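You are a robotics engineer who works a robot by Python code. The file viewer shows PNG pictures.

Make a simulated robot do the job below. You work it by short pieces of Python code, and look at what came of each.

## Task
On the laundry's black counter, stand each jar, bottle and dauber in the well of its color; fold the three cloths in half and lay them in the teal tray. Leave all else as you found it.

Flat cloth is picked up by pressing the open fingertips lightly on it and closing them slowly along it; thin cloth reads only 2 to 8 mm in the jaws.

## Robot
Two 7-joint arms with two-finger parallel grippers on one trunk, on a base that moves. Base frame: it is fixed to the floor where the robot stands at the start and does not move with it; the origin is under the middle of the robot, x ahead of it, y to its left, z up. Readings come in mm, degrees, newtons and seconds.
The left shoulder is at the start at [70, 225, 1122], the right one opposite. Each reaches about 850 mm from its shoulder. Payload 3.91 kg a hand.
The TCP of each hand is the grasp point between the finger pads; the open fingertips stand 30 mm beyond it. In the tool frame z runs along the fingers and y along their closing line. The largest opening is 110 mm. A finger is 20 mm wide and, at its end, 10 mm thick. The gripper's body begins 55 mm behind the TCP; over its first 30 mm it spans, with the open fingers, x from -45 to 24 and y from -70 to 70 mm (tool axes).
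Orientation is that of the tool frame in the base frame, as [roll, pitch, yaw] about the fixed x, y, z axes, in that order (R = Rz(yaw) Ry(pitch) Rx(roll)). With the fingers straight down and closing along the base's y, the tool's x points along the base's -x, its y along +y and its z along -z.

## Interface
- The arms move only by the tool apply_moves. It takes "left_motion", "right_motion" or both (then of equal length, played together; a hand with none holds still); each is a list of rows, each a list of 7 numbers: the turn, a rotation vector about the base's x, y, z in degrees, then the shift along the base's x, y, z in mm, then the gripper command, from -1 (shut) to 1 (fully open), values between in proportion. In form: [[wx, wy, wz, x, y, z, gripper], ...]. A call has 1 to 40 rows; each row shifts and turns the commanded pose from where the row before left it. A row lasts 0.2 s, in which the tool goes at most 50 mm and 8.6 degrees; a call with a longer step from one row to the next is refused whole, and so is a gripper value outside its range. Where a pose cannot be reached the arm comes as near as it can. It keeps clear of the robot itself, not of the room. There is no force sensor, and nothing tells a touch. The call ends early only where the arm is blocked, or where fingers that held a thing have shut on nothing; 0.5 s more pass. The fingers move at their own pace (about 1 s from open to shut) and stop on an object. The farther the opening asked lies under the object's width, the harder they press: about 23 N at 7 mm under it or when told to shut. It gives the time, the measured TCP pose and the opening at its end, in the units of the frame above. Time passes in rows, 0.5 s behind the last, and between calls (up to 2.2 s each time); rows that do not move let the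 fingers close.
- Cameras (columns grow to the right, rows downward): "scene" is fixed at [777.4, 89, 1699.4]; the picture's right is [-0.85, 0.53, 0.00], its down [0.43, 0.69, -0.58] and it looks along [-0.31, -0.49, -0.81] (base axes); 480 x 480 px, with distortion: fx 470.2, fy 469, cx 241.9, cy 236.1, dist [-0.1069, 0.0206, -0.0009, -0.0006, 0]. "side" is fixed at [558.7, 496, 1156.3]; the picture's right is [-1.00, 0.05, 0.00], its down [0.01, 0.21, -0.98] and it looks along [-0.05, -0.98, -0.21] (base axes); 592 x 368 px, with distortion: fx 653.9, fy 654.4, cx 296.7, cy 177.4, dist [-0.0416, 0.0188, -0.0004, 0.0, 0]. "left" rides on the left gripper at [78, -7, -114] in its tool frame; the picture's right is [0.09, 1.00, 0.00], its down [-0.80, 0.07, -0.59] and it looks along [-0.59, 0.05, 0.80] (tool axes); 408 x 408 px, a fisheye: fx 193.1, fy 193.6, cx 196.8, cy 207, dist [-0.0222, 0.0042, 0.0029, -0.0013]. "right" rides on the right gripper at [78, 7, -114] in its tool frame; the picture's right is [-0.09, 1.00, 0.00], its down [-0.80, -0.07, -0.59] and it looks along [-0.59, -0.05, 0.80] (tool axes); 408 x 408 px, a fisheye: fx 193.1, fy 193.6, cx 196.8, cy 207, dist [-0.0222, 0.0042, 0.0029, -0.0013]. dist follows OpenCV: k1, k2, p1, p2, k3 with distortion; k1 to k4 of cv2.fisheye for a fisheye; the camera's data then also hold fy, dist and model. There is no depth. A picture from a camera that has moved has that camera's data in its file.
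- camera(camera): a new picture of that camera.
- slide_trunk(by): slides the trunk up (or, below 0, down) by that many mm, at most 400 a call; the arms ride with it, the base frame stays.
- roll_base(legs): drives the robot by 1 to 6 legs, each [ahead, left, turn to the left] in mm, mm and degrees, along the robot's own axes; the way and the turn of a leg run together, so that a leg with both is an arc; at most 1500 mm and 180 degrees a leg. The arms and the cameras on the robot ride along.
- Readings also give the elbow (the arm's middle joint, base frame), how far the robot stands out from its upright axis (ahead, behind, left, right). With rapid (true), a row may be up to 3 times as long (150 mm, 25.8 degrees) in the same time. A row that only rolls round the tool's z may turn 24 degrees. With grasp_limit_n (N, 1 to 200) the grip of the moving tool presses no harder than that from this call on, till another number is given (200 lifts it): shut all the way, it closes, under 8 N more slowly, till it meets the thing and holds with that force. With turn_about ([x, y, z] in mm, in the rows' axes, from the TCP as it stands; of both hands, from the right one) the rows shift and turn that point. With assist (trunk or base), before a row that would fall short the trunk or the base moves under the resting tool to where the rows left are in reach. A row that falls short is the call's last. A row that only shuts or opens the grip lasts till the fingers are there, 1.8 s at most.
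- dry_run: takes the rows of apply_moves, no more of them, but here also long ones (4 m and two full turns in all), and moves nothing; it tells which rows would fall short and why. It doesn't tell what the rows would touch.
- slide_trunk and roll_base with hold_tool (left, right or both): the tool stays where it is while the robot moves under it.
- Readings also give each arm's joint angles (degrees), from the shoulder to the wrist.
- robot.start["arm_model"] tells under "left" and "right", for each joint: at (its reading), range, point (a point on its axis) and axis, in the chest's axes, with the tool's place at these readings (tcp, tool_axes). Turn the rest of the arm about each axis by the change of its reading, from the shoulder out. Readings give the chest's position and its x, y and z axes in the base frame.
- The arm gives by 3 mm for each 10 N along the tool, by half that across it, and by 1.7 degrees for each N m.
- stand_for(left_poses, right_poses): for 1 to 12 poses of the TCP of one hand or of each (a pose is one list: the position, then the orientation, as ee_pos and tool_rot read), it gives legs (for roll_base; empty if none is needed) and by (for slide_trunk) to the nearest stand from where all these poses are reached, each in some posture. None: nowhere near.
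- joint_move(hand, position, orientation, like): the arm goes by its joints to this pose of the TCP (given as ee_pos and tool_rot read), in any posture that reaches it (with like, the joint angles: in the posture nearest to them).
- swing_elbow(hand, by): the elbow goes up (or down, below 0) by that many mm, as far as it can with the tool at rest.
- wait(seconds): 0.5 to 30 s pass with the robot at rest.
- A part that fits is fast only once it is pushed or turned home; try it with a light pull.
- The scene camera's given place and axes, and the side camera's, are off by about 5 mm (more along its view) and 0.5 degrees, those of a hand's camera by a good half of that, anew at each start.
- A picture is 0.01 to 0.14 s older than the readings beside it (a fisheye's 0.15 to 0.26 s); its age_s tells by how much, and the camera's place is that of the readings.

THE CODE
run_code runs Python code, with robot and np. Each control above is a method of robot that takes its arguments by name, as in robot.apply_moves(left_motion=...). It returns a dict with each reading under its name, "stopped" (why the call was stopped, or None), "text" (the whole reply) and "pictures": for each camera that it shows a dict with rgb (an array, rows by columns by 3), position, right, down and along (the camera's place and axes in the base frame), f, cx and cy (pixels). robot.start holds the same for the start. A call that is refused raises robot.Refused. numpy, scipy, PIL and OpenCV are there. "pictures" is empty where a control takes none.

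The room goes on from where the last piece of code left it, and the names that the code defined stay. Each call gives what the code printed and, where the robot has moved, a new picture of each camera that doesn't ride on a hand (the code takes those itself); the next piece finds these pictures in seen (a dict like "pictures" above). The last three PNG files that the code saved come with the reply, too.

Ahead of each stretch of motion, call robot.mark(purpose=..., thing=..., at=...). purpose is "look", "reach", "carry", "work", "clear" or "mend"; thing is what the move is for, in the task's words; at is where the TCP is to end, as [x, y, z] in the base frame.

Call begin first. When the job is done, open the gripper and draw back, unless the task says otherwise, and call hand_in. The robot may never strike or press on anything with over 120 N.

Request:
begin()

```text
The code runs in /workdir/runs/start0.
clock: 0.0
left_ee_pos: [484.9, -15.1, 1107.6]
left_tool_rot: [179.9, -0.1, 179.9]
left_finger_gap: 110.0
left_joint angles: [156.7, -6.0, -140.6, 85.3, -31.2, 70.1, -171.1]
left_elbow: [202.0, 181.0, 1389.0]
right_ee_pos: [192.3, -589.0, 1024.4]
right_tool_rot: [179.9, -0.1, -180.0]
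right_finger_gap: 110.0
right_joint angles: [155.8, 7.9, 93.8, 113.1, 39.1, 50.3, 126.1]
right_elbow: [192.0, -286.0, 1390.0]
trunk travel left (down, up): [-617.0, 323.0]
robot x, y, heading: [0.3, -0.7, -0.4]
stands out: [530.0, 260.0, 280.0, 660.0]
chest position: [3.3, -2.2, 1121.6]
chest axes: [[1.0, 0.0, -0.0029], [0.0, 1.0, 0.002], [0.0029, -0.002, 1.0]]
at 0 s; pictures: scene, side
```

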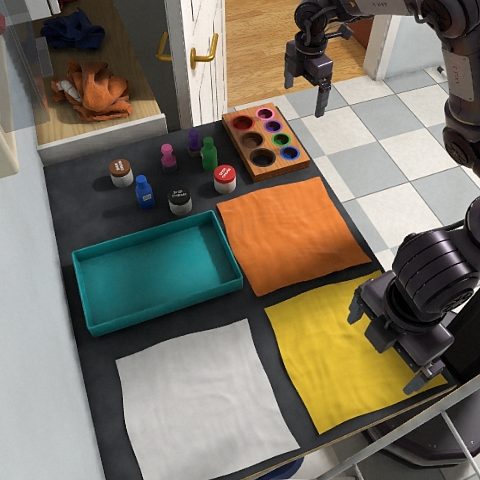

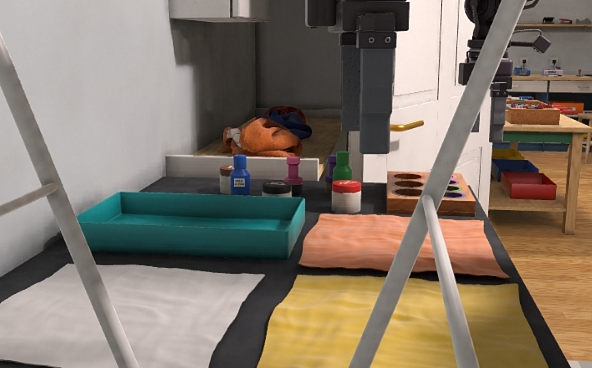

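```python
import cv2, os
from PIL import Image
print(robot.start.keys())
print(robot.start['text'] if 'text' in robot.start else '')
print(robot.start['arm_model'])
P={}
for c in ['scene','side','left','right']:
    r=robot.camera(camera=c)
    P[c]=r['pictures'][c]
    print(c,{k:v for k,v in P[c].items() if k!='rgb'})
def up(img,s=3,box=None):
    if box: img=img[box[1]:box[3],box[0]:box[2]]
    return cv2.resize(img,None,fx=s,fy=s,interpolation=cv2.INTER_CUBIC)
Image.fromarray(up(P['scene']['rgb'],3)).save('scene0.png')
Image.fromarray(np.hstack([up(P['left']['rgb'],2),up(P['right']['rgb'],2)])).save('hands0.png')
Image.fromarray(up(P['side']['rgb'],3)).save('side0.png')
```

```text
dict_keys(['stopped', 'text', 'clock', 'left_ee_pos', 'left_tool_rot', 'left_finger_gap', 'left_joint angles', 'left_elbow', 'right_ee_pos', 'right_tool_rot', 'right_finger_gap', 'right_joint angles', 'right_elbow', 'trunk travel left (down, up)', 'robot x, y, heading', 'stands out', 'chest position', 'chest axes', 'pictures', 'arm_model'])
clock: 0.0
left_ee_pos: [484.9, -15.1, 1107.6]
left_tool_rot: [179.9, -0.1, 179.9]
left_finger_gap: 110.0
left_joint angles: [156.7, -6.0, -140.6, 85.3, -31.2, 70.1, -171.1]
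left_elbow: [202.0, 181.0, 1389.0]
right_ee_pos: [192.3, -589.0, 1024.4]
right_tool_rot: [179.9, -0.1, -180.0]
right_finger_gap: 110.0
right_joint angles: [155.8, 7.9, 93.8, 113.1, 39.1, 50.3, 126.1]
right_elbow: [192.0, -286.0, 1390.0]
trunk travel left (down, up): [-617.0, 323.0]
robot x, y, heading: [0.3, -0.7, -0.4]
stands out: [530.0, 260.0, 280.0, 660.0]
chest position: [3.3, -2.2, 1121.6]
chest axes: [[1.0, 0.0, -0.0029], [0.0, 1.0, 0.002], [0.0029, -0.002, 1.0]]
{'left': {'at': [156.72, -5.99, -140.61, 85.29, -31.25, 70.06, -171.12], 'range': [[-66.0, 170.0], [-23.0, 147.0], [-147.0, 147.0], [2.0, 144.0], [-84.0, 84.0], [-115.0, 115.0], [-172.0, 172.0]], 'point': [[66.7, 157.2, 0.1], [66.7, 227.2, -0.1], [101.8, 218.0, 82.3], [197.5, 183.9, 267.2], [407.8, 1.0, 204.3], [477.5, -10.1, 179.0], [477.8, -10.2, 124.0]], 'axis': [[0.0, -1.0, 0.002], [-0.9198, 0.0008, 0.3925], [-0.3904, 0.1025, -0.9149], [0.6154, 0.7682, -0.1765], [-0.3328, 0.0503, -0.9416], [0.1554, 0.9878, -0.0022], [-0.0043, 0.0029, 1.0]], 'slides': [False, False, False, False, False, False, False], 'tcp': [478.4, -10.6, -11.0], 'tool_axes': [[-1.0, 0.0011, -0.0043], [0.0011, 1.0, -0.0029], [0.0043, -0.0029, -1.0]]}, 'right': {'at': [155.78, 7.94, 93.77, 113.11, 39.07, 50.34, 126.09], 'range': [[-66.0, 170.0], [-23.0, 147.0], [-147.0, 147.0], [2.0, 144.0], [-84.0, 84.0], [-115.0, 115.0], [-172.0, 172.0]], 'point': [[66.7, -152.8, 0.7], [66.7, -222.8, 0.8], [103.0, -235.0, 82.3], [187.9, -283.4, 269.2], [151.2, -537.6, 144.0], [185.4, -584.4, 96.4], [185.7, -584.5, 41.4]], 'axis': [[0.0, -1.0, 0.002], [0.9132, -0.0008, -0.4075], [0.4036, -0.1363, 0.9047], [0.9149, 0.0644, -0.3985], [0.3728, -0.5133, 0.773], [0.8079, 0.5893, 0.0017], [0.0043, -0.003, -1.0]], 'slides': [False, False, False, False, False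, False, False], 'tcp': [186.2, -584.9, -93.6], 'tool_axes': [[-1.0, -0.0004, -0.0043], [-0.0003, 1.0, -0.003], [0.0043, -0.003, -1.0]]}}
scene {'position': array([ 777.4,   89. , 1699.4]), 'right': array([-0.8511,  0.525 ,  0.    ]), 'down': array([ 0.4272,  0.6925, -0.5813]), 'along': array([-0.3052, -0.4948, -0.8137]), 'f': 470.2, 'cx': 241.9, 'cy': 236.1, 'fy': 469.0, 'dist': array([-0.1069,  0.0206, -0.0009, -0.0006,  0.    ]), 'model': 'radial', 'age_s': 0.052}
side {'position': array([ 558.7,  496. , 1156.3]), 'right': array([-0.9989,  0.0477,  0.    ]), 'down': array([ 0.0098,  0.2055, -0.9786]), 'along': array([-0.0467, -0.9775, -0.2058]), 'f': 653.9, 'cx': 296.7, 'cy': 177.4, 'fy': 654.4, 'dist': array([-0.0416,  0.0188, -0.0004,  0.    ,  0.    ]), 'model': 'radial', 'age_s': 0.033}
left {'position': array([ 406.2,  -21.9, 1222.2]), 'right': array([-0.0849,  0.9964,  0.0013]), 'down': array([0.8029, 0.0676, 0.5923]), 'along': array([ 0.5901,  0.0513, -0.8058]), 'f': 193.1, 'cx': 196.8, 'cy': 207.0, 'fy': 193.6, 'dist': array([-0.0222,  0.0042,  0.0029, -0.0013]), 'model': 'fisheye', 'age_s': 0.215}
right {'position': array([ 115.1, -582.1, 1138.1]), 'right': array([8.95e-02, 9.96e-01, 7.00e-04]), 'down': array([ 0.8028, -0.0726,  0.5919]), 'along': array([ 0.5896, -0.0525, -0.806 ]), 'f': 193.1, 'cx': 196.8, 'cy': 207.0, 'fy': 193.6, 'dist': array([-0.0222,  0.0042,  0.0029, -0.0013]), 'model': 'fisheye', 'age_s': 0.247}
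at 0 s; pictures: scene0.png, hands0.png, side0.png
```

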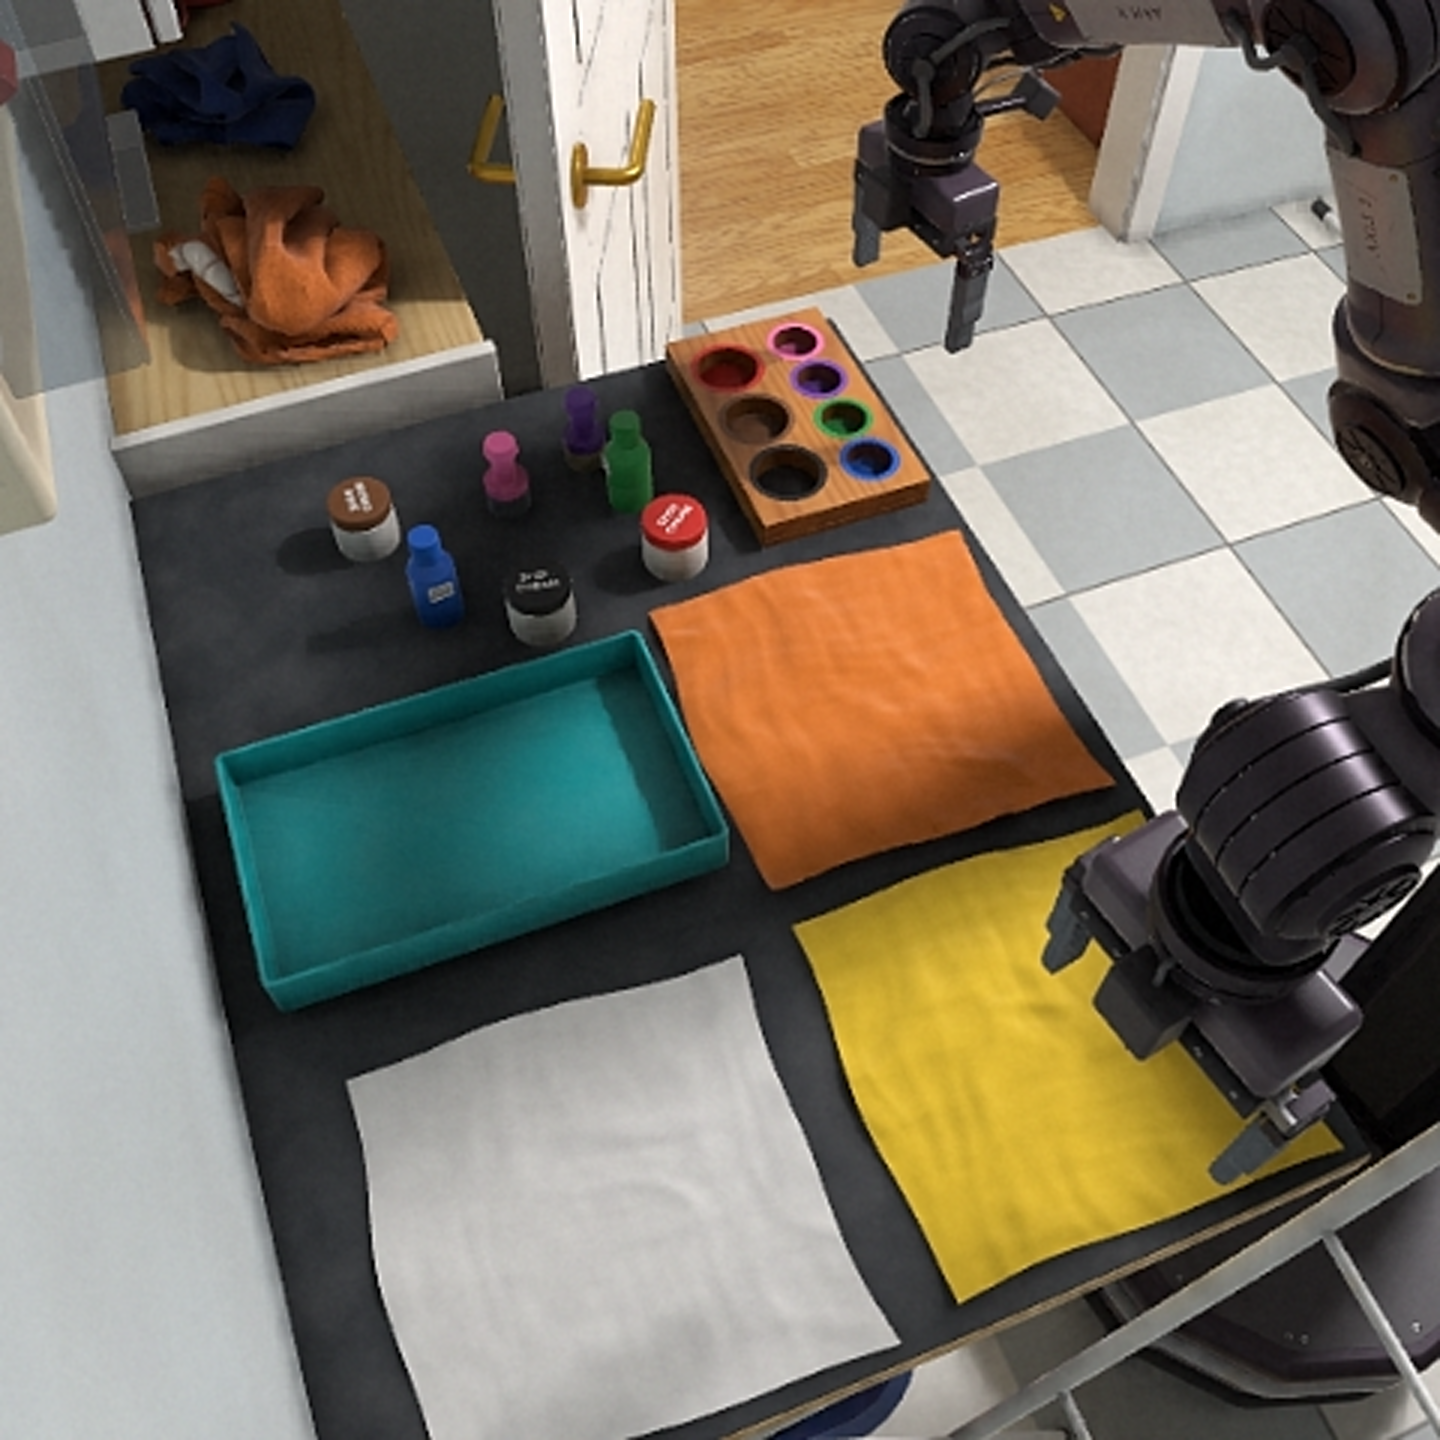

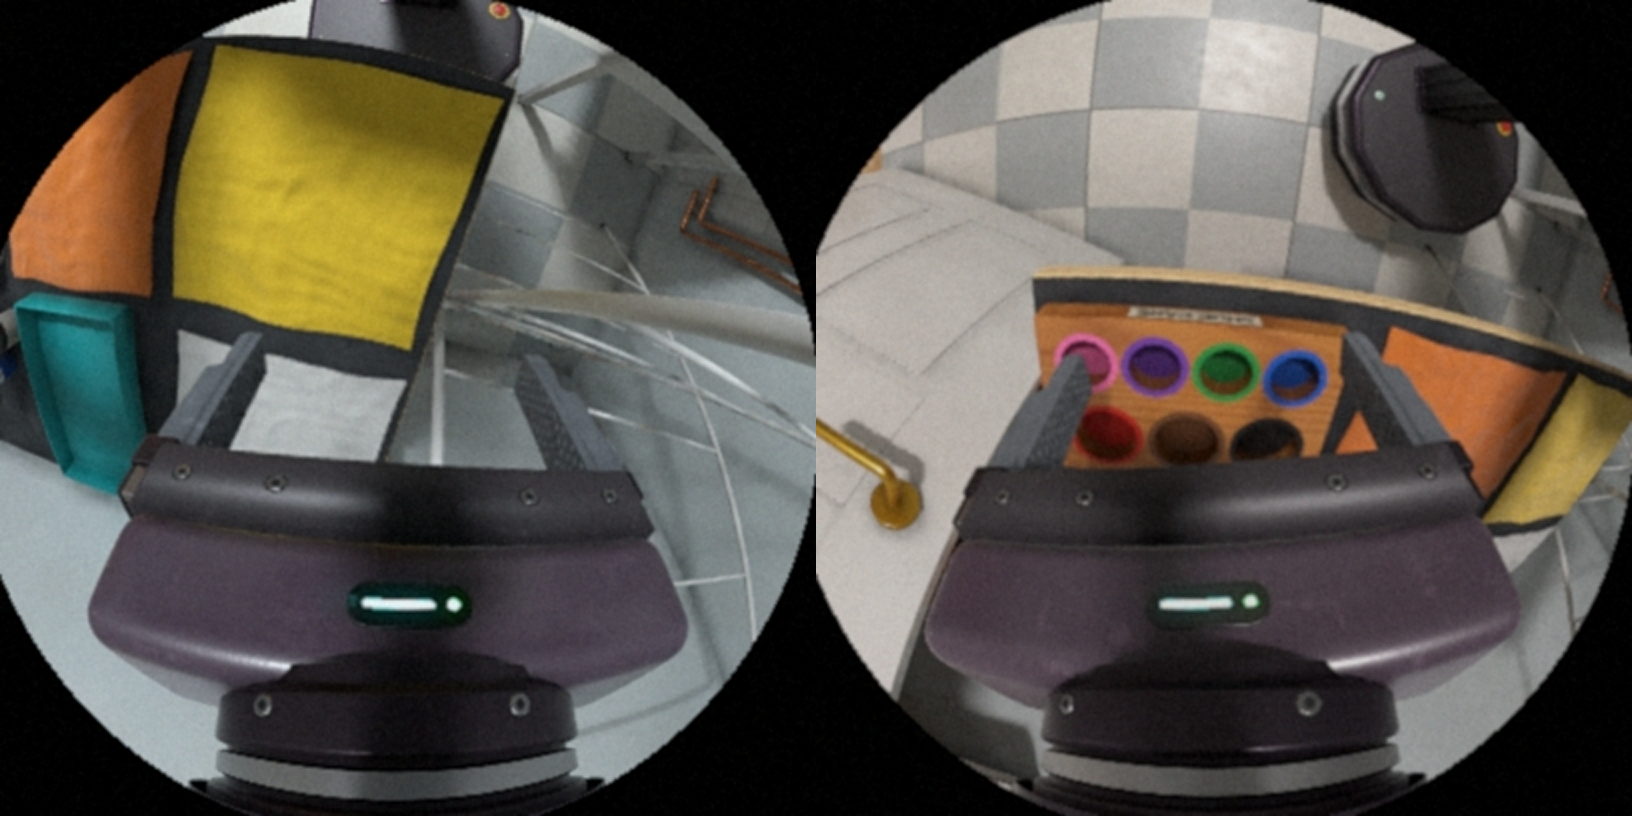

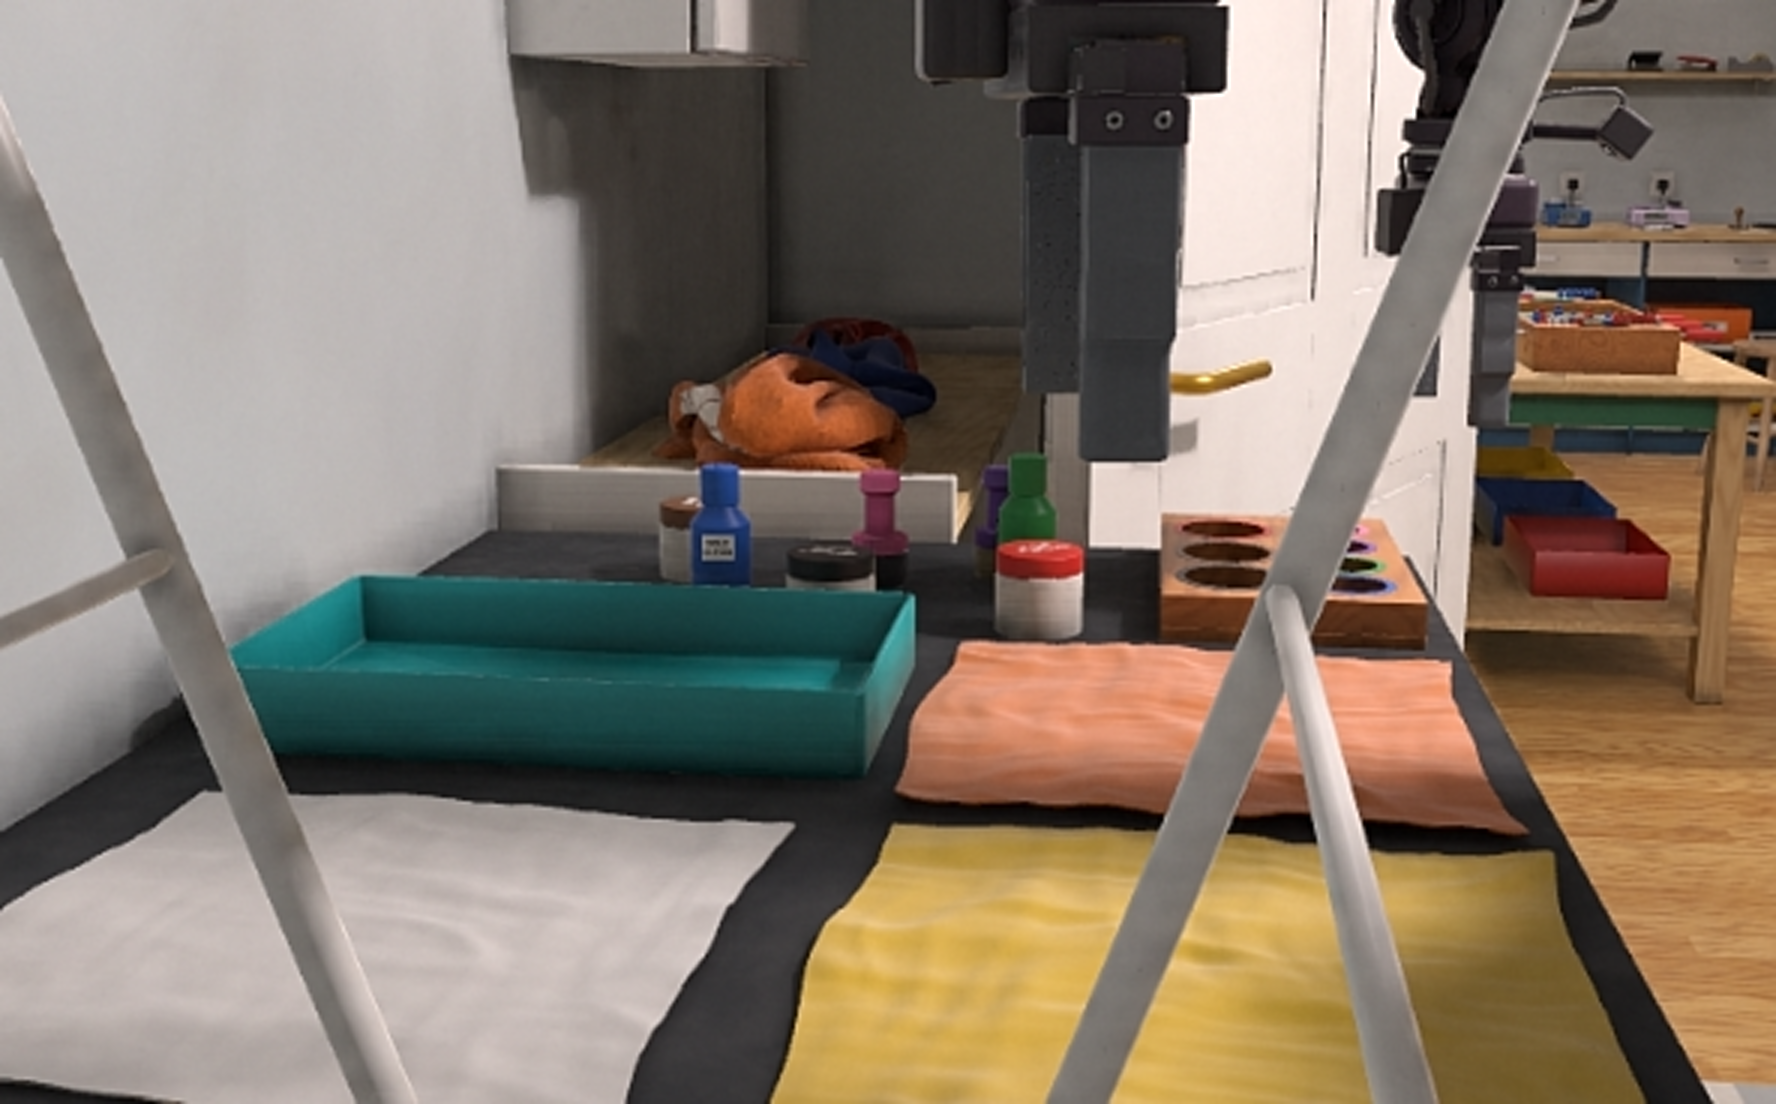

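```python
from scipy.spatial.transform import Rotation as Rot
from scipy.optimize import least_squares
def Kof(c): return np.array([[c['f'],0,c['cx']],[0,c['fy'],c['cy']],[0,0,1.]])
def Rof(c):
    R=np.array([c['right'],c['down'],c['along']],float)
    u,_,vt=np.linalg.svd(R); return u@vt
def ray(c,u,v):
    p=np.array([[[u,v]]],float)
    if c['model']=='fisheye': n=cv2.fisheye.undistortPoints(p,Kof(c),np.array(c['dist'],float).reshape(4,1))[0,0]
    else: n=cv2.undistortPointsIter(p,Kof(c),np.array(c['dist'],float),None,None,(3,50,1e-9))[0,0]
    d=Rof(c).T@np.array([n[0],n[1],1.]); return d/np.linalg.norm(d)
def proj(c,X):
    X=np.atleast_2d(np.array(X,float)); q=(X-c['position'])@Rof(c).T
    if c['model']=='fisheye':
        r=np.hypot(q[:,0],q[:,1])+1e-12; th=np.arctan2(r,q[:,2]); k=c['dist']
        td=th*(1+k[0]*th**2+k[1]*th**4+k[2]*th**6+k[3]*th**8)
        x=q[:,0]/r*td; y=q[:,1]/r*td
    else:
        a=q[:,0]/q[:,2]; b=q[:,1]/q[:,2]; r2=a*a+b*b; k1,k2,p1,p2,k3=c['dist']
        s=1+k1*r2+k2*r2**2+k3*r2**3
        x=a*s+2*p1*a*b+p2*(r2+2*a*a); y=b*s+p1*(r2+2*b*b)+2*p2*a*b
    return np.stack([c['f']*x+c['cx'],c['fy']*y+c['cy']],1)
def onz(c,u,v,z):
    d=ray(c,u,v); return c['position']+d*(z-c['position'][2])/d[2]
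def tri(obs):
    A=np.zeros((3,3));b=np.zeros(3)
    for c,u,v in obs:
        d=ray(c,u,v);M=np.eye(3)-np.outer(d,d);A+=M;b+=M@c['position']
    X=np.linalg.solve(A,b)
    return X,[np.round(proj(c,X)[0]-[u,v],1) for c,u,v in obs]
def e3(u,v,s=3): return ((u+.5)/s-.5,(v+.5)/s-.5)
np.set_printoptions(precision=1,suppress=True)
S=P['scene'];D=P['side'];L=P['left'];R_=P['right']
pts={'white c1':[(S,*e3(742,955)),(D,*e3(795,823)),(L,*e3(179,330,2))],
'white c2':[(S,*e3(347,1081)),(D,*e3(203,791))],
'white c3':[(S,*e3(901,1343)),(L,*e3(406,380,2))],
'yel c1':[(S,*e3(793,928)),(D,*e3(892,825)),(L,*e3(173,297,2))],
'yel c2':[(S,*e3(1141,811)),(D,*e3(1554,852)),(L,*e3(215,45,2))],
'yel c3':[(S,*e3(959,1303)),(L,*e3(412,351,2))],
'yel c4':[(S,*e3(1343,1149)),(L,*e3(505,99,2))],
'or c1':[(S,*e3(650,611)),(D,*e3(960,643))],
'or c2':[(S,*e3(958,531)),(D,*e3(1451,661)),(R_,*e3(1391-816,327,2))],
'or c3':[(S,*e3(1114,785)),(D,*e3(1529,833)),(L,*e3(192,51,2))],
'or c4':[(S,*e3(774,890)),(D,*e3(895,793)),(L,*e3(151,297,2))],
'tray1':[(S,*e3(217,759)),(D,*e3(359,576))],
'tray2':[(S,*e3(638,631)),(D,*e3(914,593))],
'tray3':[(S,*e3(727,829)),(D,*e3(864,690))],
'tray4':[(S,*e3(272,987)),(D,*e3(230,665))],
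'rack1':[(S,*e3(667,345)),(D,*e3(1162,514))],
'rack2':[(S,*e3(817,308)),(D,*e3(1383,519))],
'rack3':[(S,*e3(929,483)),(D,*e3(1427,602))],
'rack4':[(S,*e3(762,527)),(D,*e3(1160,596))],
'red':[(S,*e3(674,516)),(D,*e3(1040,547))],
'black':[(S,*e3(538,581)),(D,*e3(830,550))],
'blue':[(S,*e3(423,537)),(D,*e3(719,467))],
'pink':[(S,*e3(500,443)),(D,*e3(880,473))],
'green':[(S,*e3(625,421)),(D,*e3(1027,457))],
'purple':[(S,*e3(581,399)),(D,*e3(1001,467))],
'brown':[(S,*e3(358,498)),(D,*e3(697,501))],
}
for k,o in pts.items(): print(k,*tri(o))
Image.fromarray(up(S['rgb'],7,(95,90,325,225))).save('a.png')
Image.fromarray(up(D['rgb'],6,(205,135,495,230))).save('b.png')
Image.fromarray(up(R_['rgb'],7,(95,120,305,245))).save('c.png')
```

```text
white c1 [ 562.9 -237.   884.9] [array([0.9, 0.1]), array([-1.1,  0.7]), array([-0.7,  0.2])]
white c2 [ 811.1 -292.8  882.6] [array([ 0.7, -0.8]), array([-1.6,  0.4])]
white c3 [613.3   7.7 877.7] [array([0.4, 0.4]), array([-0.5,  0.1])]
yel c1 [ 525.  -237.1  884. ] [array([ 0.6, -0.2]), array([-1.4,  0.2]), array([-0.2, -0.2])]
yel c2 [ 277.5 -184.4  887.9] [array([ 0.2, -0.2]), array([-0.8,  0.2]), array([ 0.1, -0.1])]
yel c3 [575.2   8.8 885.9] [array([0.7, 0.7]), array([-0.8,  0.1])]
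yel c4 [326.3  62.5 882.6] [array([1. , 0.1]), array([-0.8,  0.4])]
or c1 [ 473.2 -514.3  883.5] [array([-0.2,  0.1]), array([ 0.3, -0.1])]
or c2 [ 228.2 -455.3  887.2] [array([0.4, 0.1]), array([-1.2, -0.5]), array([-0. , -0.8])]
or c3 [ 277.6 -210.1  885.3] [array([0.7, 0.1]), array([-0.9,  0.6]), array([-0.6,  0.1])]
or c4 [ 522.2 -264.1  887.8] [array([0.6, 0.4]), array([-1.2,  0.2]), array([-0.6, -0.3])]
tray1 [ 795.7 -531.1  919.1] [array([ 0.9, -0.8]), array([-1.4,  0.4])]
tray2 [ 501.5 -476.3  920. ] [array([ 0.4, -0.3]), array([-0.6,  0.2])]
tray3 [ 533.1 -305.   919.4] [array([ 0.5, -0.4]), array([-0.9,  0.3])]
tray4 [ 820.4 -356.8  918.2] [array([ 2.8, -2.9]), array([-5.4,  1.1])]
rack1 [ 322.2 -746.9  905.9] [array([-0.1,  0.1]), array([ 0.2, -0.1])]
rack2 [ 184.1 -721.1  906.1] [array([ 0.1, -0.1]), array([-0.2,  0.1])]
rack3 [ 228.4 -496.1  906.7] [array([ 0.5, -0.4]), array([-0.9,  0.4])]
rack4 [ 365.1 -526.5  904.5] [array([ 0.3, -0.2]), array([-0.5,  0.2])]
red [ 427.  -553.4  926.6] [array([ 0.2, -0.1]), array([-0.3,  0.1])]
black [ 542.9 -549.6  926.9] [array([ 0.3, -0.2]), array([-0.4,  0.2])]
blue [ 604.6 -598.2  964.8] [array([ 0.4, -0.3]), array([-0.6,  0.2])]
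pink [ 510.3 -672.4  947.4] [array([ 0.3, -0.2]), array([-0.4,  0.1])]
green [ 426.1 -626.2  964.5] [array([ 0.1, -0.1]), array([-0.1,  0.1])]
purple [ 435.5 -681.5  948.9] [array([ 0.1, -0.1]), array([-0.2,  0.1])]
brown [ 622.1 -697.4  926.4] [array([ 0.1, -0.1]), array([-0.2,  0.1])]
at 0 s; pictures: a.png, b.png, c.png
```

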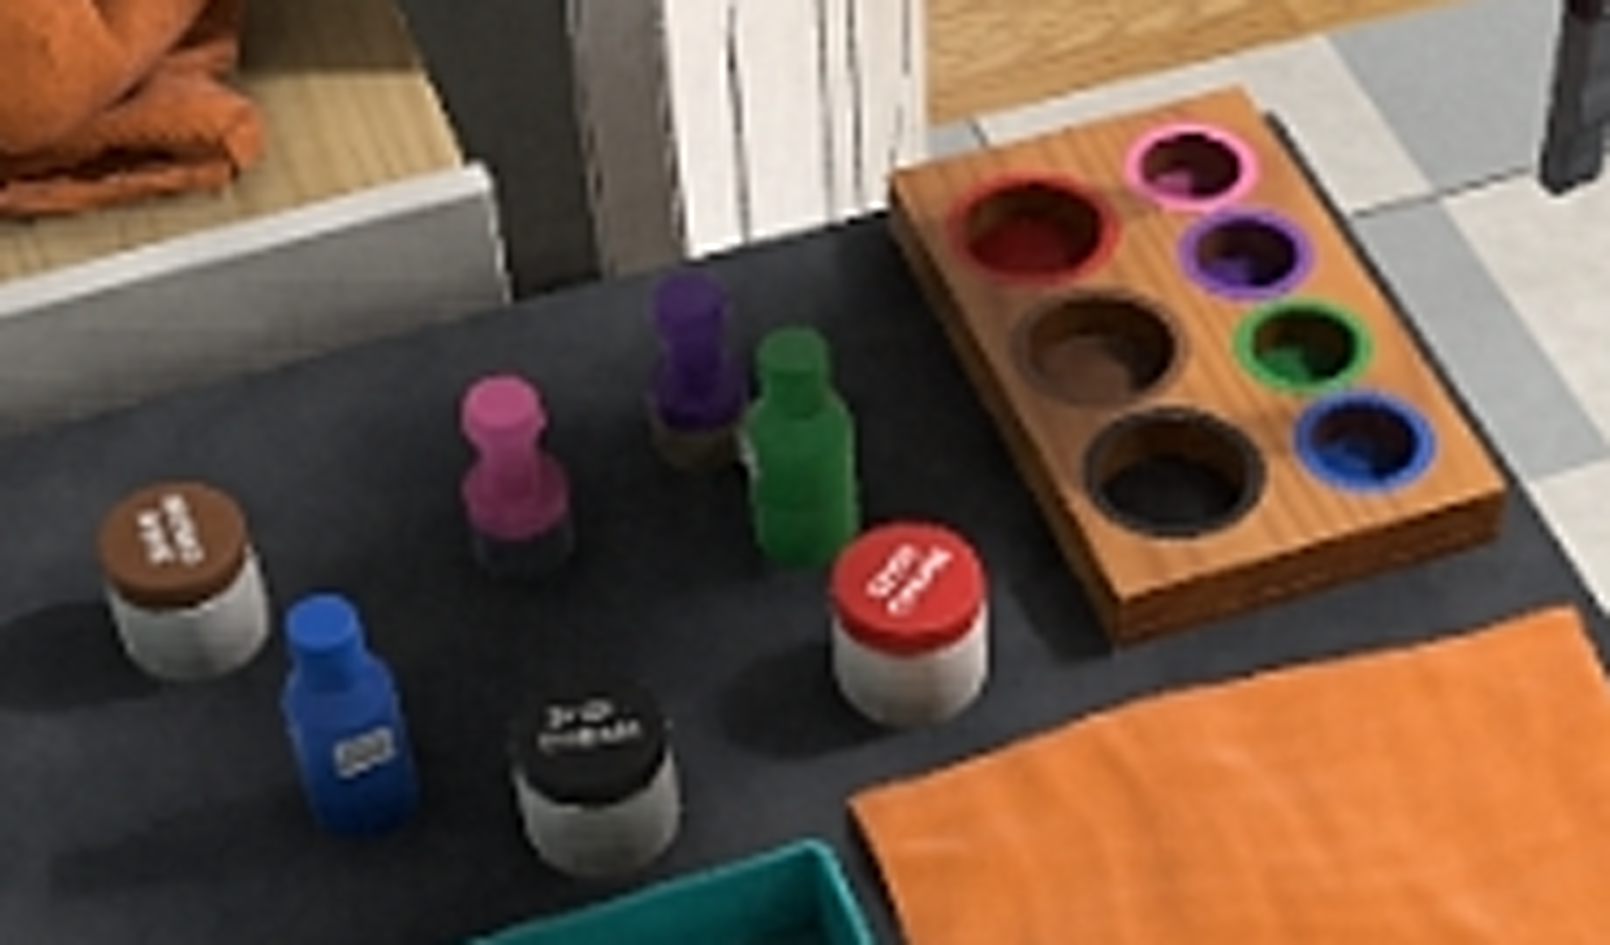

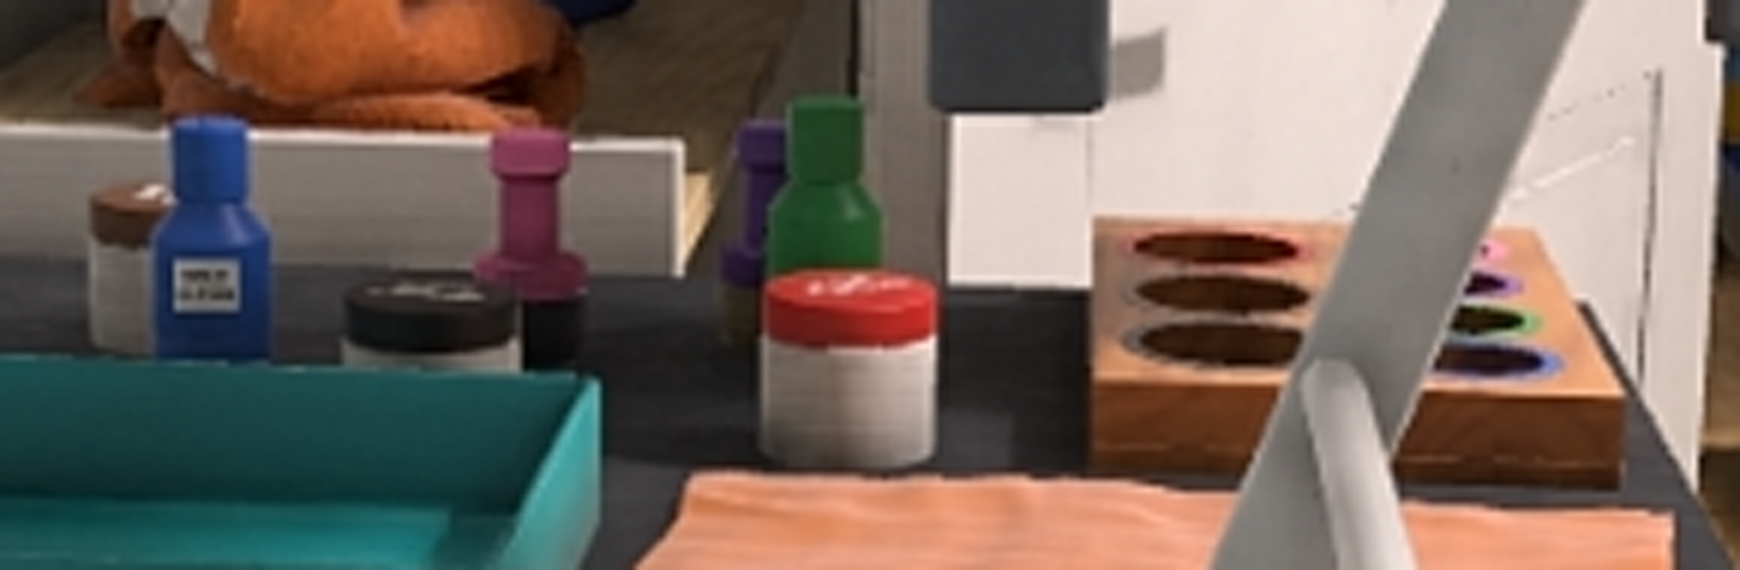

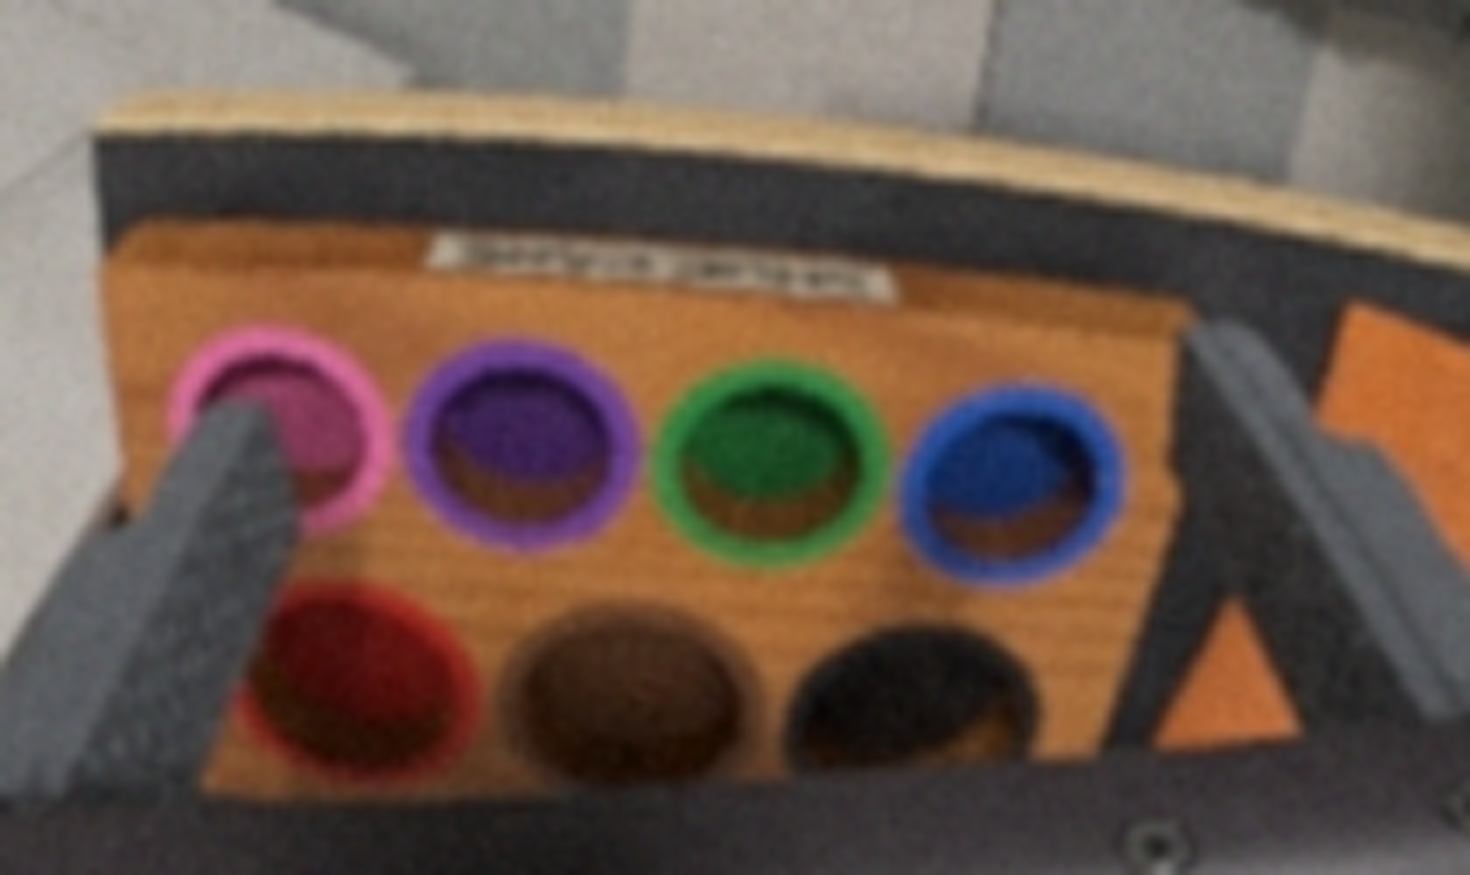

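```python
def ortho(c,z,x0,x1,y0,y1,s=1.5,grid=50):
    # picture: up = +x, left = +y
    xs=x1-np.arange(int((x1-x0)*s))/s; ys=y1-np.arange(int((y1-y0)*s))/s
    X,Y=np.meshgrid(xs,ys,indexing='ij')
    uv=proj(c,np.stack([X.ravel(),Y.ravel(),np.full(X.size,z)],1)).astype(np.float32)
    im=cv2.remap(c['rgb'],uv[:,0].reshape(X.shape),uv[:,1].reshape(X.shape),cv2.INTER_CUBIC)
    if grid:
        ov=im.copy()
        for x in range(int(np.ceil(x0/grid))*grid,int(x1),grid):
            r=int(round((x1-x)*s)); cv2.line(ov,(0,r),(im.shape[1],r),(0,255,255),1); cv2.putText(im,str(x),(2,r-2),0,0.45,(255,255,0),1);cv2.putText(ov,str(x),(2,r-2),0,0.45,(255,255,0),1)
        for y in range(int(np.ceil(y0/grid))*grid,int(y1),grid):
            q=int(round((y1-y)*s)); cv2.line(ov,(q,0),(q,im.shape[0]),(0,255,255),1); cv2.putText(im,str(y),(q+2,12),0,0.45,(255,255,0),1);cv2.putText(ov,str(y),(q+2,12),0,0.45,(255,255,0),1)
        im=cv2.addWeighted(im,0.7,ov,0.3,0)
    return im
Image.fromarray(ortho(S,882,100,950,-900,150)).save('a.png')
def e(u,v,s,b): return ((u+.5)/s-.5+b[0],(v+.5)/s-.5+b[1])
sb=lambda u,v:e(u,v,7,(95,90)); db=lambda u,v:e(u,v,6,(205,135)); rb=lambda u,v:e(u,v,7,(95,120))
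for k,(a,b) in {'pink':((1191,166),(280,429)),'purple':((1245,254),(522,446)),'green':((1302,346),(771,464)),'blue':((1364,441),(1012,485)),'red':((1034,228),(352,684)),'brown':((1100,348),(634,700))}.items():
    print(k,*tri([(S,*sb(*a)),(R_,*rb(*b))]))
print('handle tip',*tri([(S,*e3(648,103)),(D,*e3(1268,369))]))
print('handle base',*tri([(S,*e3(580,176)),(R_,*e3(897-816,505,2))]))
print('board',*tri([(S,*e3(492,342)),(D,*e3(957,476))]))
print('board wall',*tri([(S,*e3(112,440)),(D,*e3(498,466))]))
print('cab',*tri([(S,*e3(160,48)),(D,*e3(692,55))]))
for u,v in [(133,500),(190,830),(240,1100),(315,1430),(545,395),(1368,1160),(1100,730),(835,320)]: print(u,v,onz(S,*e3(u,v),881))
Image.fromarray(up(S['rgb'],6,(0,0,240,200))).save('b.png')
```

```text
pink [ 230.4 -681.6  913.2] [array([1.1, 1.1]), array([-2.2,  1.9])]
purple [ 239.6 -633.2  912.7] [array([1.1, 0.8]), array([-1.8,  1.7])]
green [ 248.4 -585.2  911.7] [array([1. , 0.6]), array([-1.5,  1.4])]
blue [ 256.7 -536.9  911.2] [array([0.8, 0.3]), array([-1.,  1.])]
red [ 296.4 -683.5  911.7] [array([1.1, 1.3]), array([-2.1,  1.8])]
brown [ 307.9 -620.6  909.6] [array([1.3, 1.1]), array([-2. ,  1.8])]
handle tip [ 195.9 -995.1  969. ] [array([-0.,  0.]), array([ 0., -0.])]
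handle base [ 315.7 -902.7  976.1] [array([0.4, 2.3]), array([-2.2,  1.4])]
board [ 451.9 -815.4  919.3] [array([ 0.3, -0.2]), array([-0.4,  0.2])]
board wall [ 768.6 -873.7  919.4] [array([-0.5,  0.4]), array([ 0.7, -0.2])]
cab [ 629.2 -900.6 1201.4] [array([-0.2,  0.2]), array([ 0.3, -0.1])]
133 500 [ 772.5 -842.   881. ]
190 830 [ 835.3 -514.3  881. ]
240 1100 [ 874.4 -315.   881. ]
315 1430 [ 908.8 -118.6  881. ]
545 395 [ 428.8 -771.9  881. ]
1368 1160 [318.7  74.8 881. ]
1100 730 [ 254.  -253.7  881. ]
835 320 [ 161.5 -724.1  881. ]
at 0 s; pictures: a.png, b.png
```

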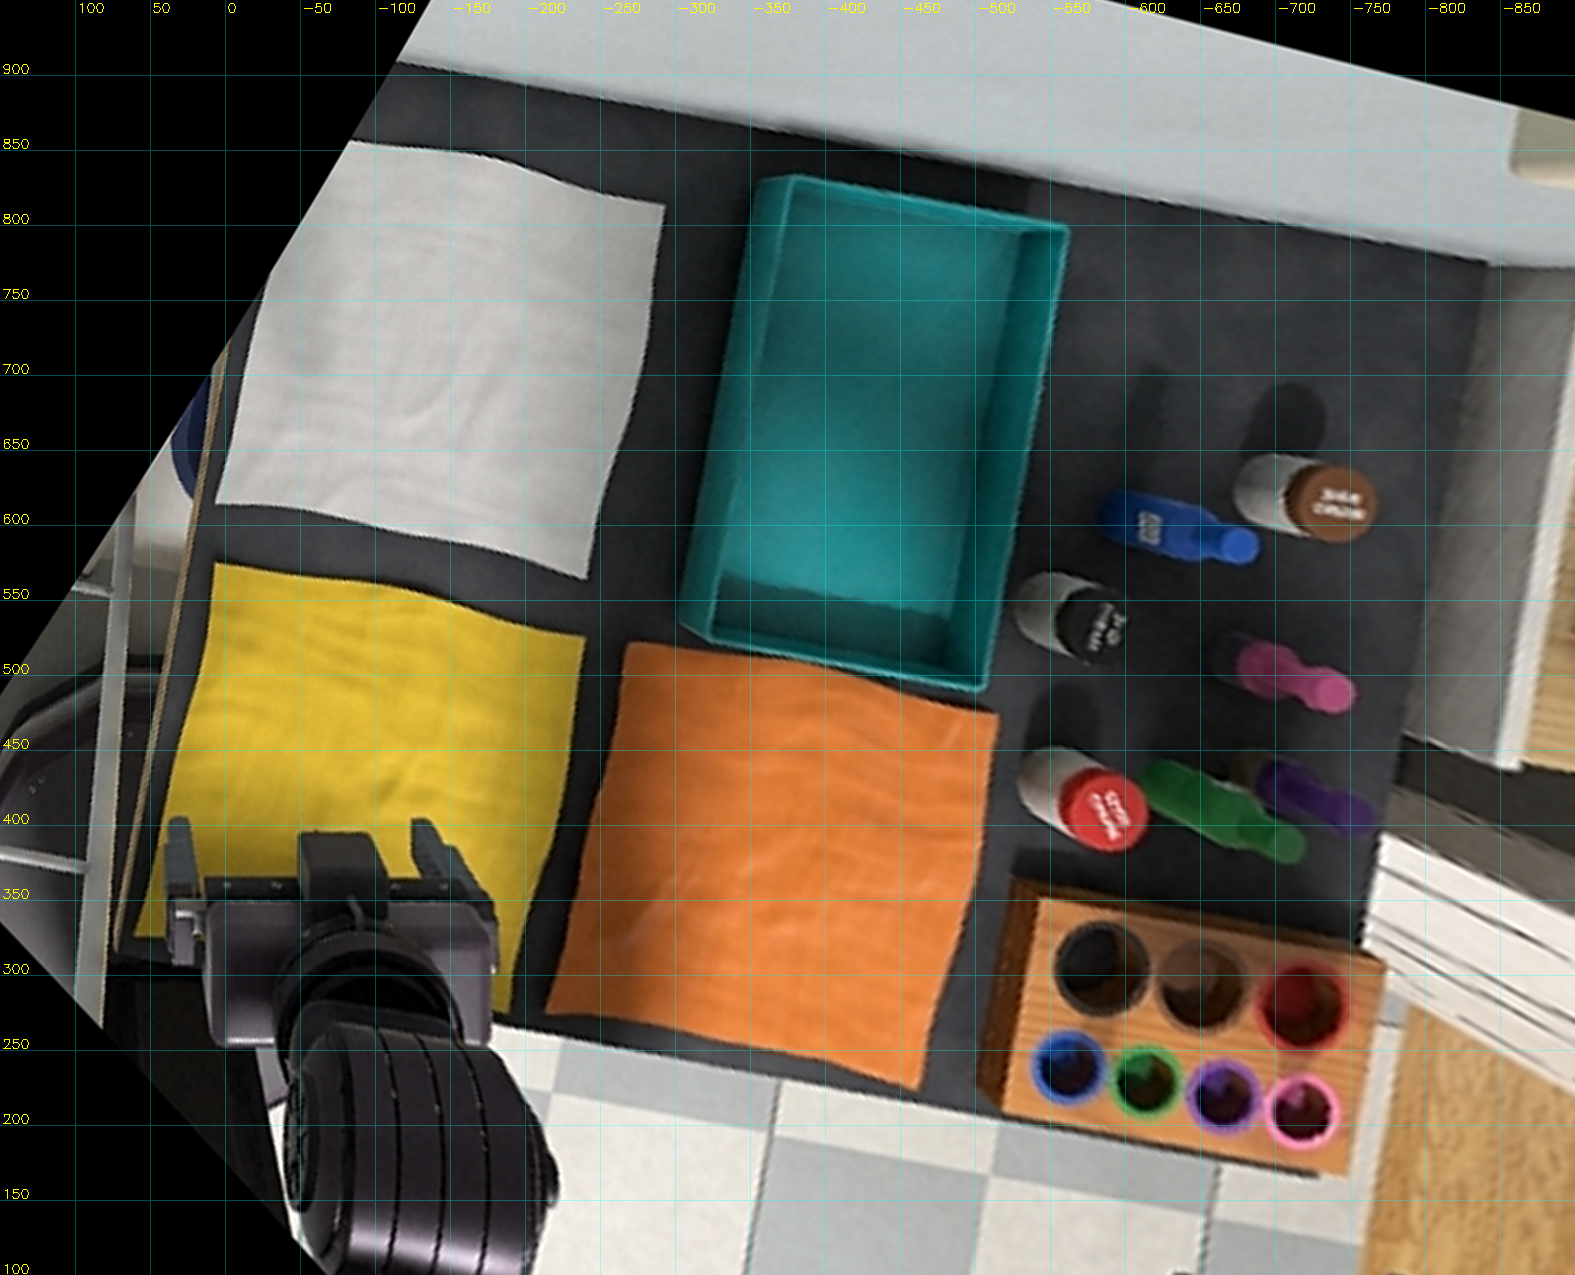

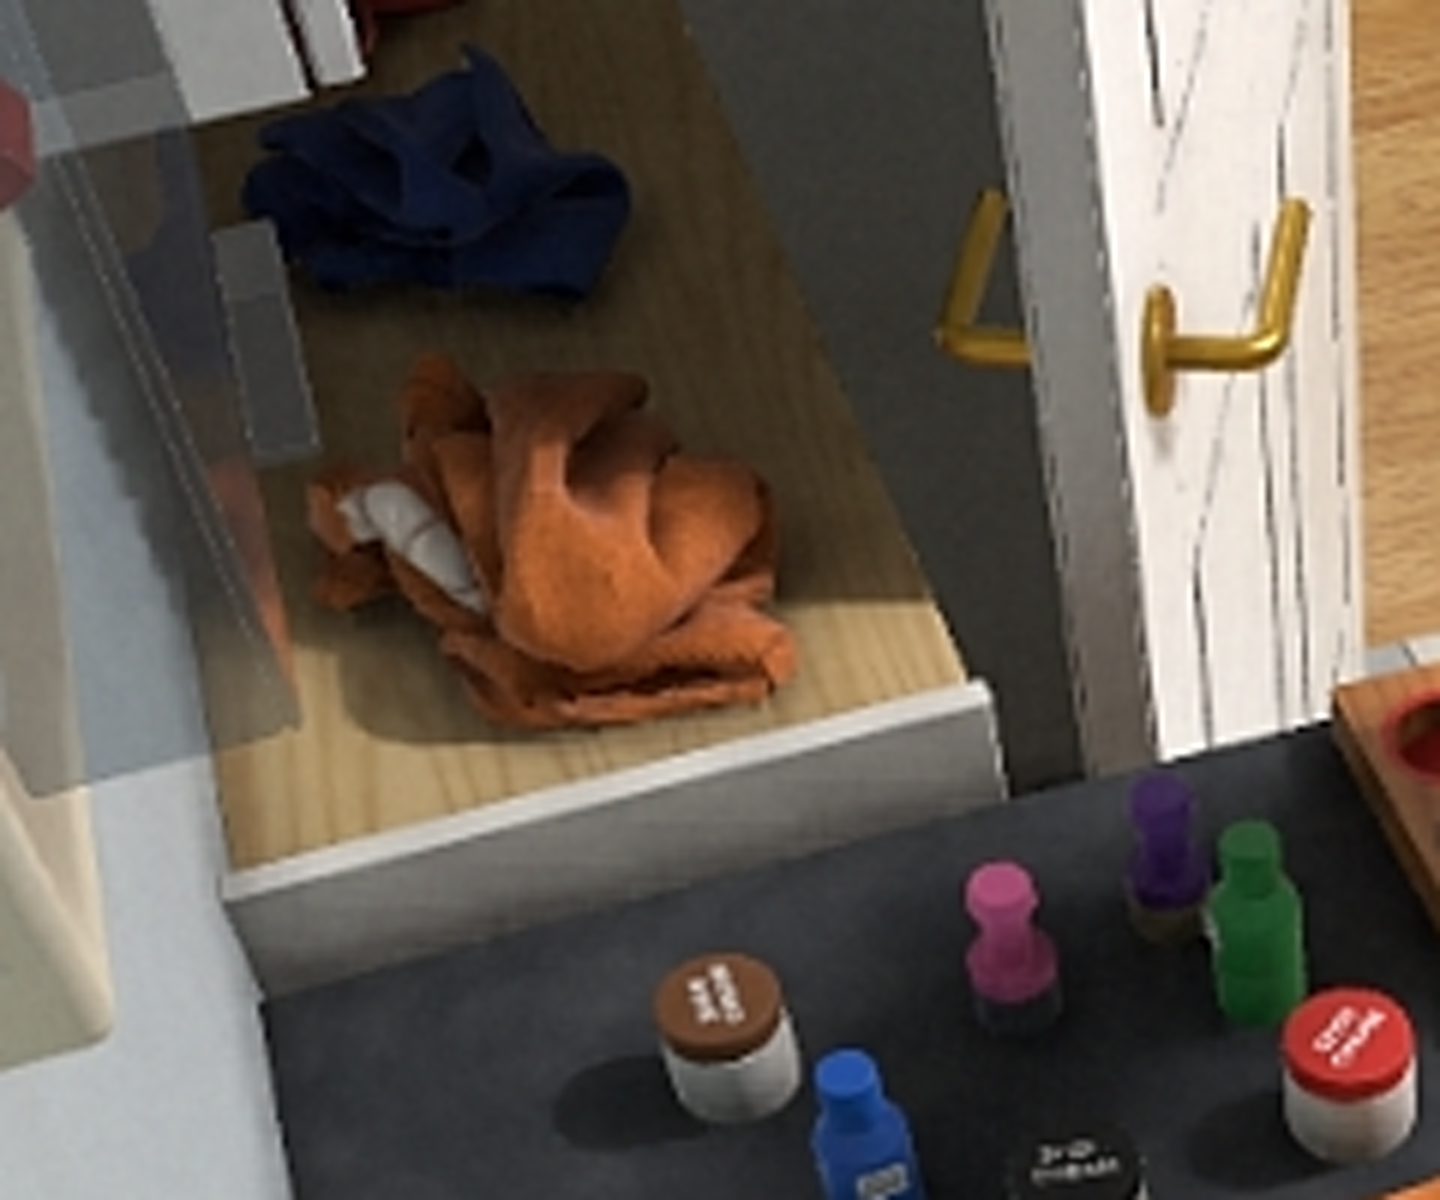

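```python
Image.fromarray(np.hstack([ortho(R_,0,-500,800,-1300,600,0.45,100),ortho(L,0,-500,800,-1300,600,0.45,100)])).save('a.png')
Image.fromarray(up(R_['rgb'],6,(220,0,408,200))).save('b.png')
Image.fromarray(np.hstack([up(S['rgb'],4,(280,250,480,480)),cv2.resize(up(L['rgb'],5,(130,0,330,150)),(1000,920))])).save('c.png')
th=np.radians(-11.0); U=np.array([np.cos(th),np.sin(th),0]); V=np.array([-np.sin(th),np.cos(th),0])
def uv(p): p=np.array(p,float); return np.array([p[:2]@U[:2],p[:2]@V[:2]]+list(p[2:]))
def xy(u,v,z=0): return u*U+v*V+np.array([0,0,z])
for p in [(772.5,-842),(908.8,-118.6),(318.7,74.8),(254,-253.7),(161.5,-724.1),(820.4,-356.8),(795.7,-531.1),(501.5,-476.3),(533.1,-305)]: print(p,uv(p))
# wall things
for nm,(a,b) in {'beige low':(55,520),'beige up':(5,370),'glass':(148,362),'glass tab':(160,222),'red':(15,70)}.items():
    d=ray(S,*e3(a,b))
    print(nm,[ (uu,uv(S['position']+d*(uu-S['position']@U)/(d@U))) for uu in (915,880,840,800)])
```

```text
(772.5, -842) [ 919.  -679.1]
(908.8, -118.6) [914.7  57. ]
(318.7, 74.8) [298.6 134.2]
(254, -253.7) [ 297.7 -200.6]
(161.5, -724.1) [ 296.7 -680. ]
(820.4, -356.8) [ 873.4 -193.7]
(795.7, -531.1) [ 882.4 -369.5]
(501.5, -476.3) [ 583.2 -371.9]
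(533.1, -305) [ 581.5 -197.7]
beige low [(915, array([ 915. , -417.8, 1115.7])), (880, array([ 880. , -282.3, 1236.7])), (840, array([ 840. , -127.5, 1374.9])), (800, array([ 800. ,   27.3, 1513.2]))]
beige up [(915, array([ 915. , -476.6, 1181.6])), (880, array([ 880. , -329. , 1288.9])), (840, array([ 840. , -160.3, 1411.6])), (800, array([ 800. ,    8.5, 1534.2]))]
glass [(915, array([  915. , -1060.2,   722.3])), (880, array([ 880. , -791.6,  924.8])), (840, array([ 840. , -484.7, 1156.3])), (800, array([ 800. , -177.7, 1387.7]))]
glass tab [(915, array([  915. , -1809.2,   409. ])), (880, array([  880. , -1385.4,   676.5])), (840, array([ 840. , -901. ,  982.1])), (800, array([ 800. , -416.6, 1287.8]))]
red [(915, array([ 915. , -969.3, 1108. ])), (880, array([ 880. , -719.6, 1230.6])), (840, array([ 840. , -434.1, 1370.7])), (800, array([ 800. , -148.7, 1510.8]))]
at 0 s; pictures: a.png, b.png, c.png
```

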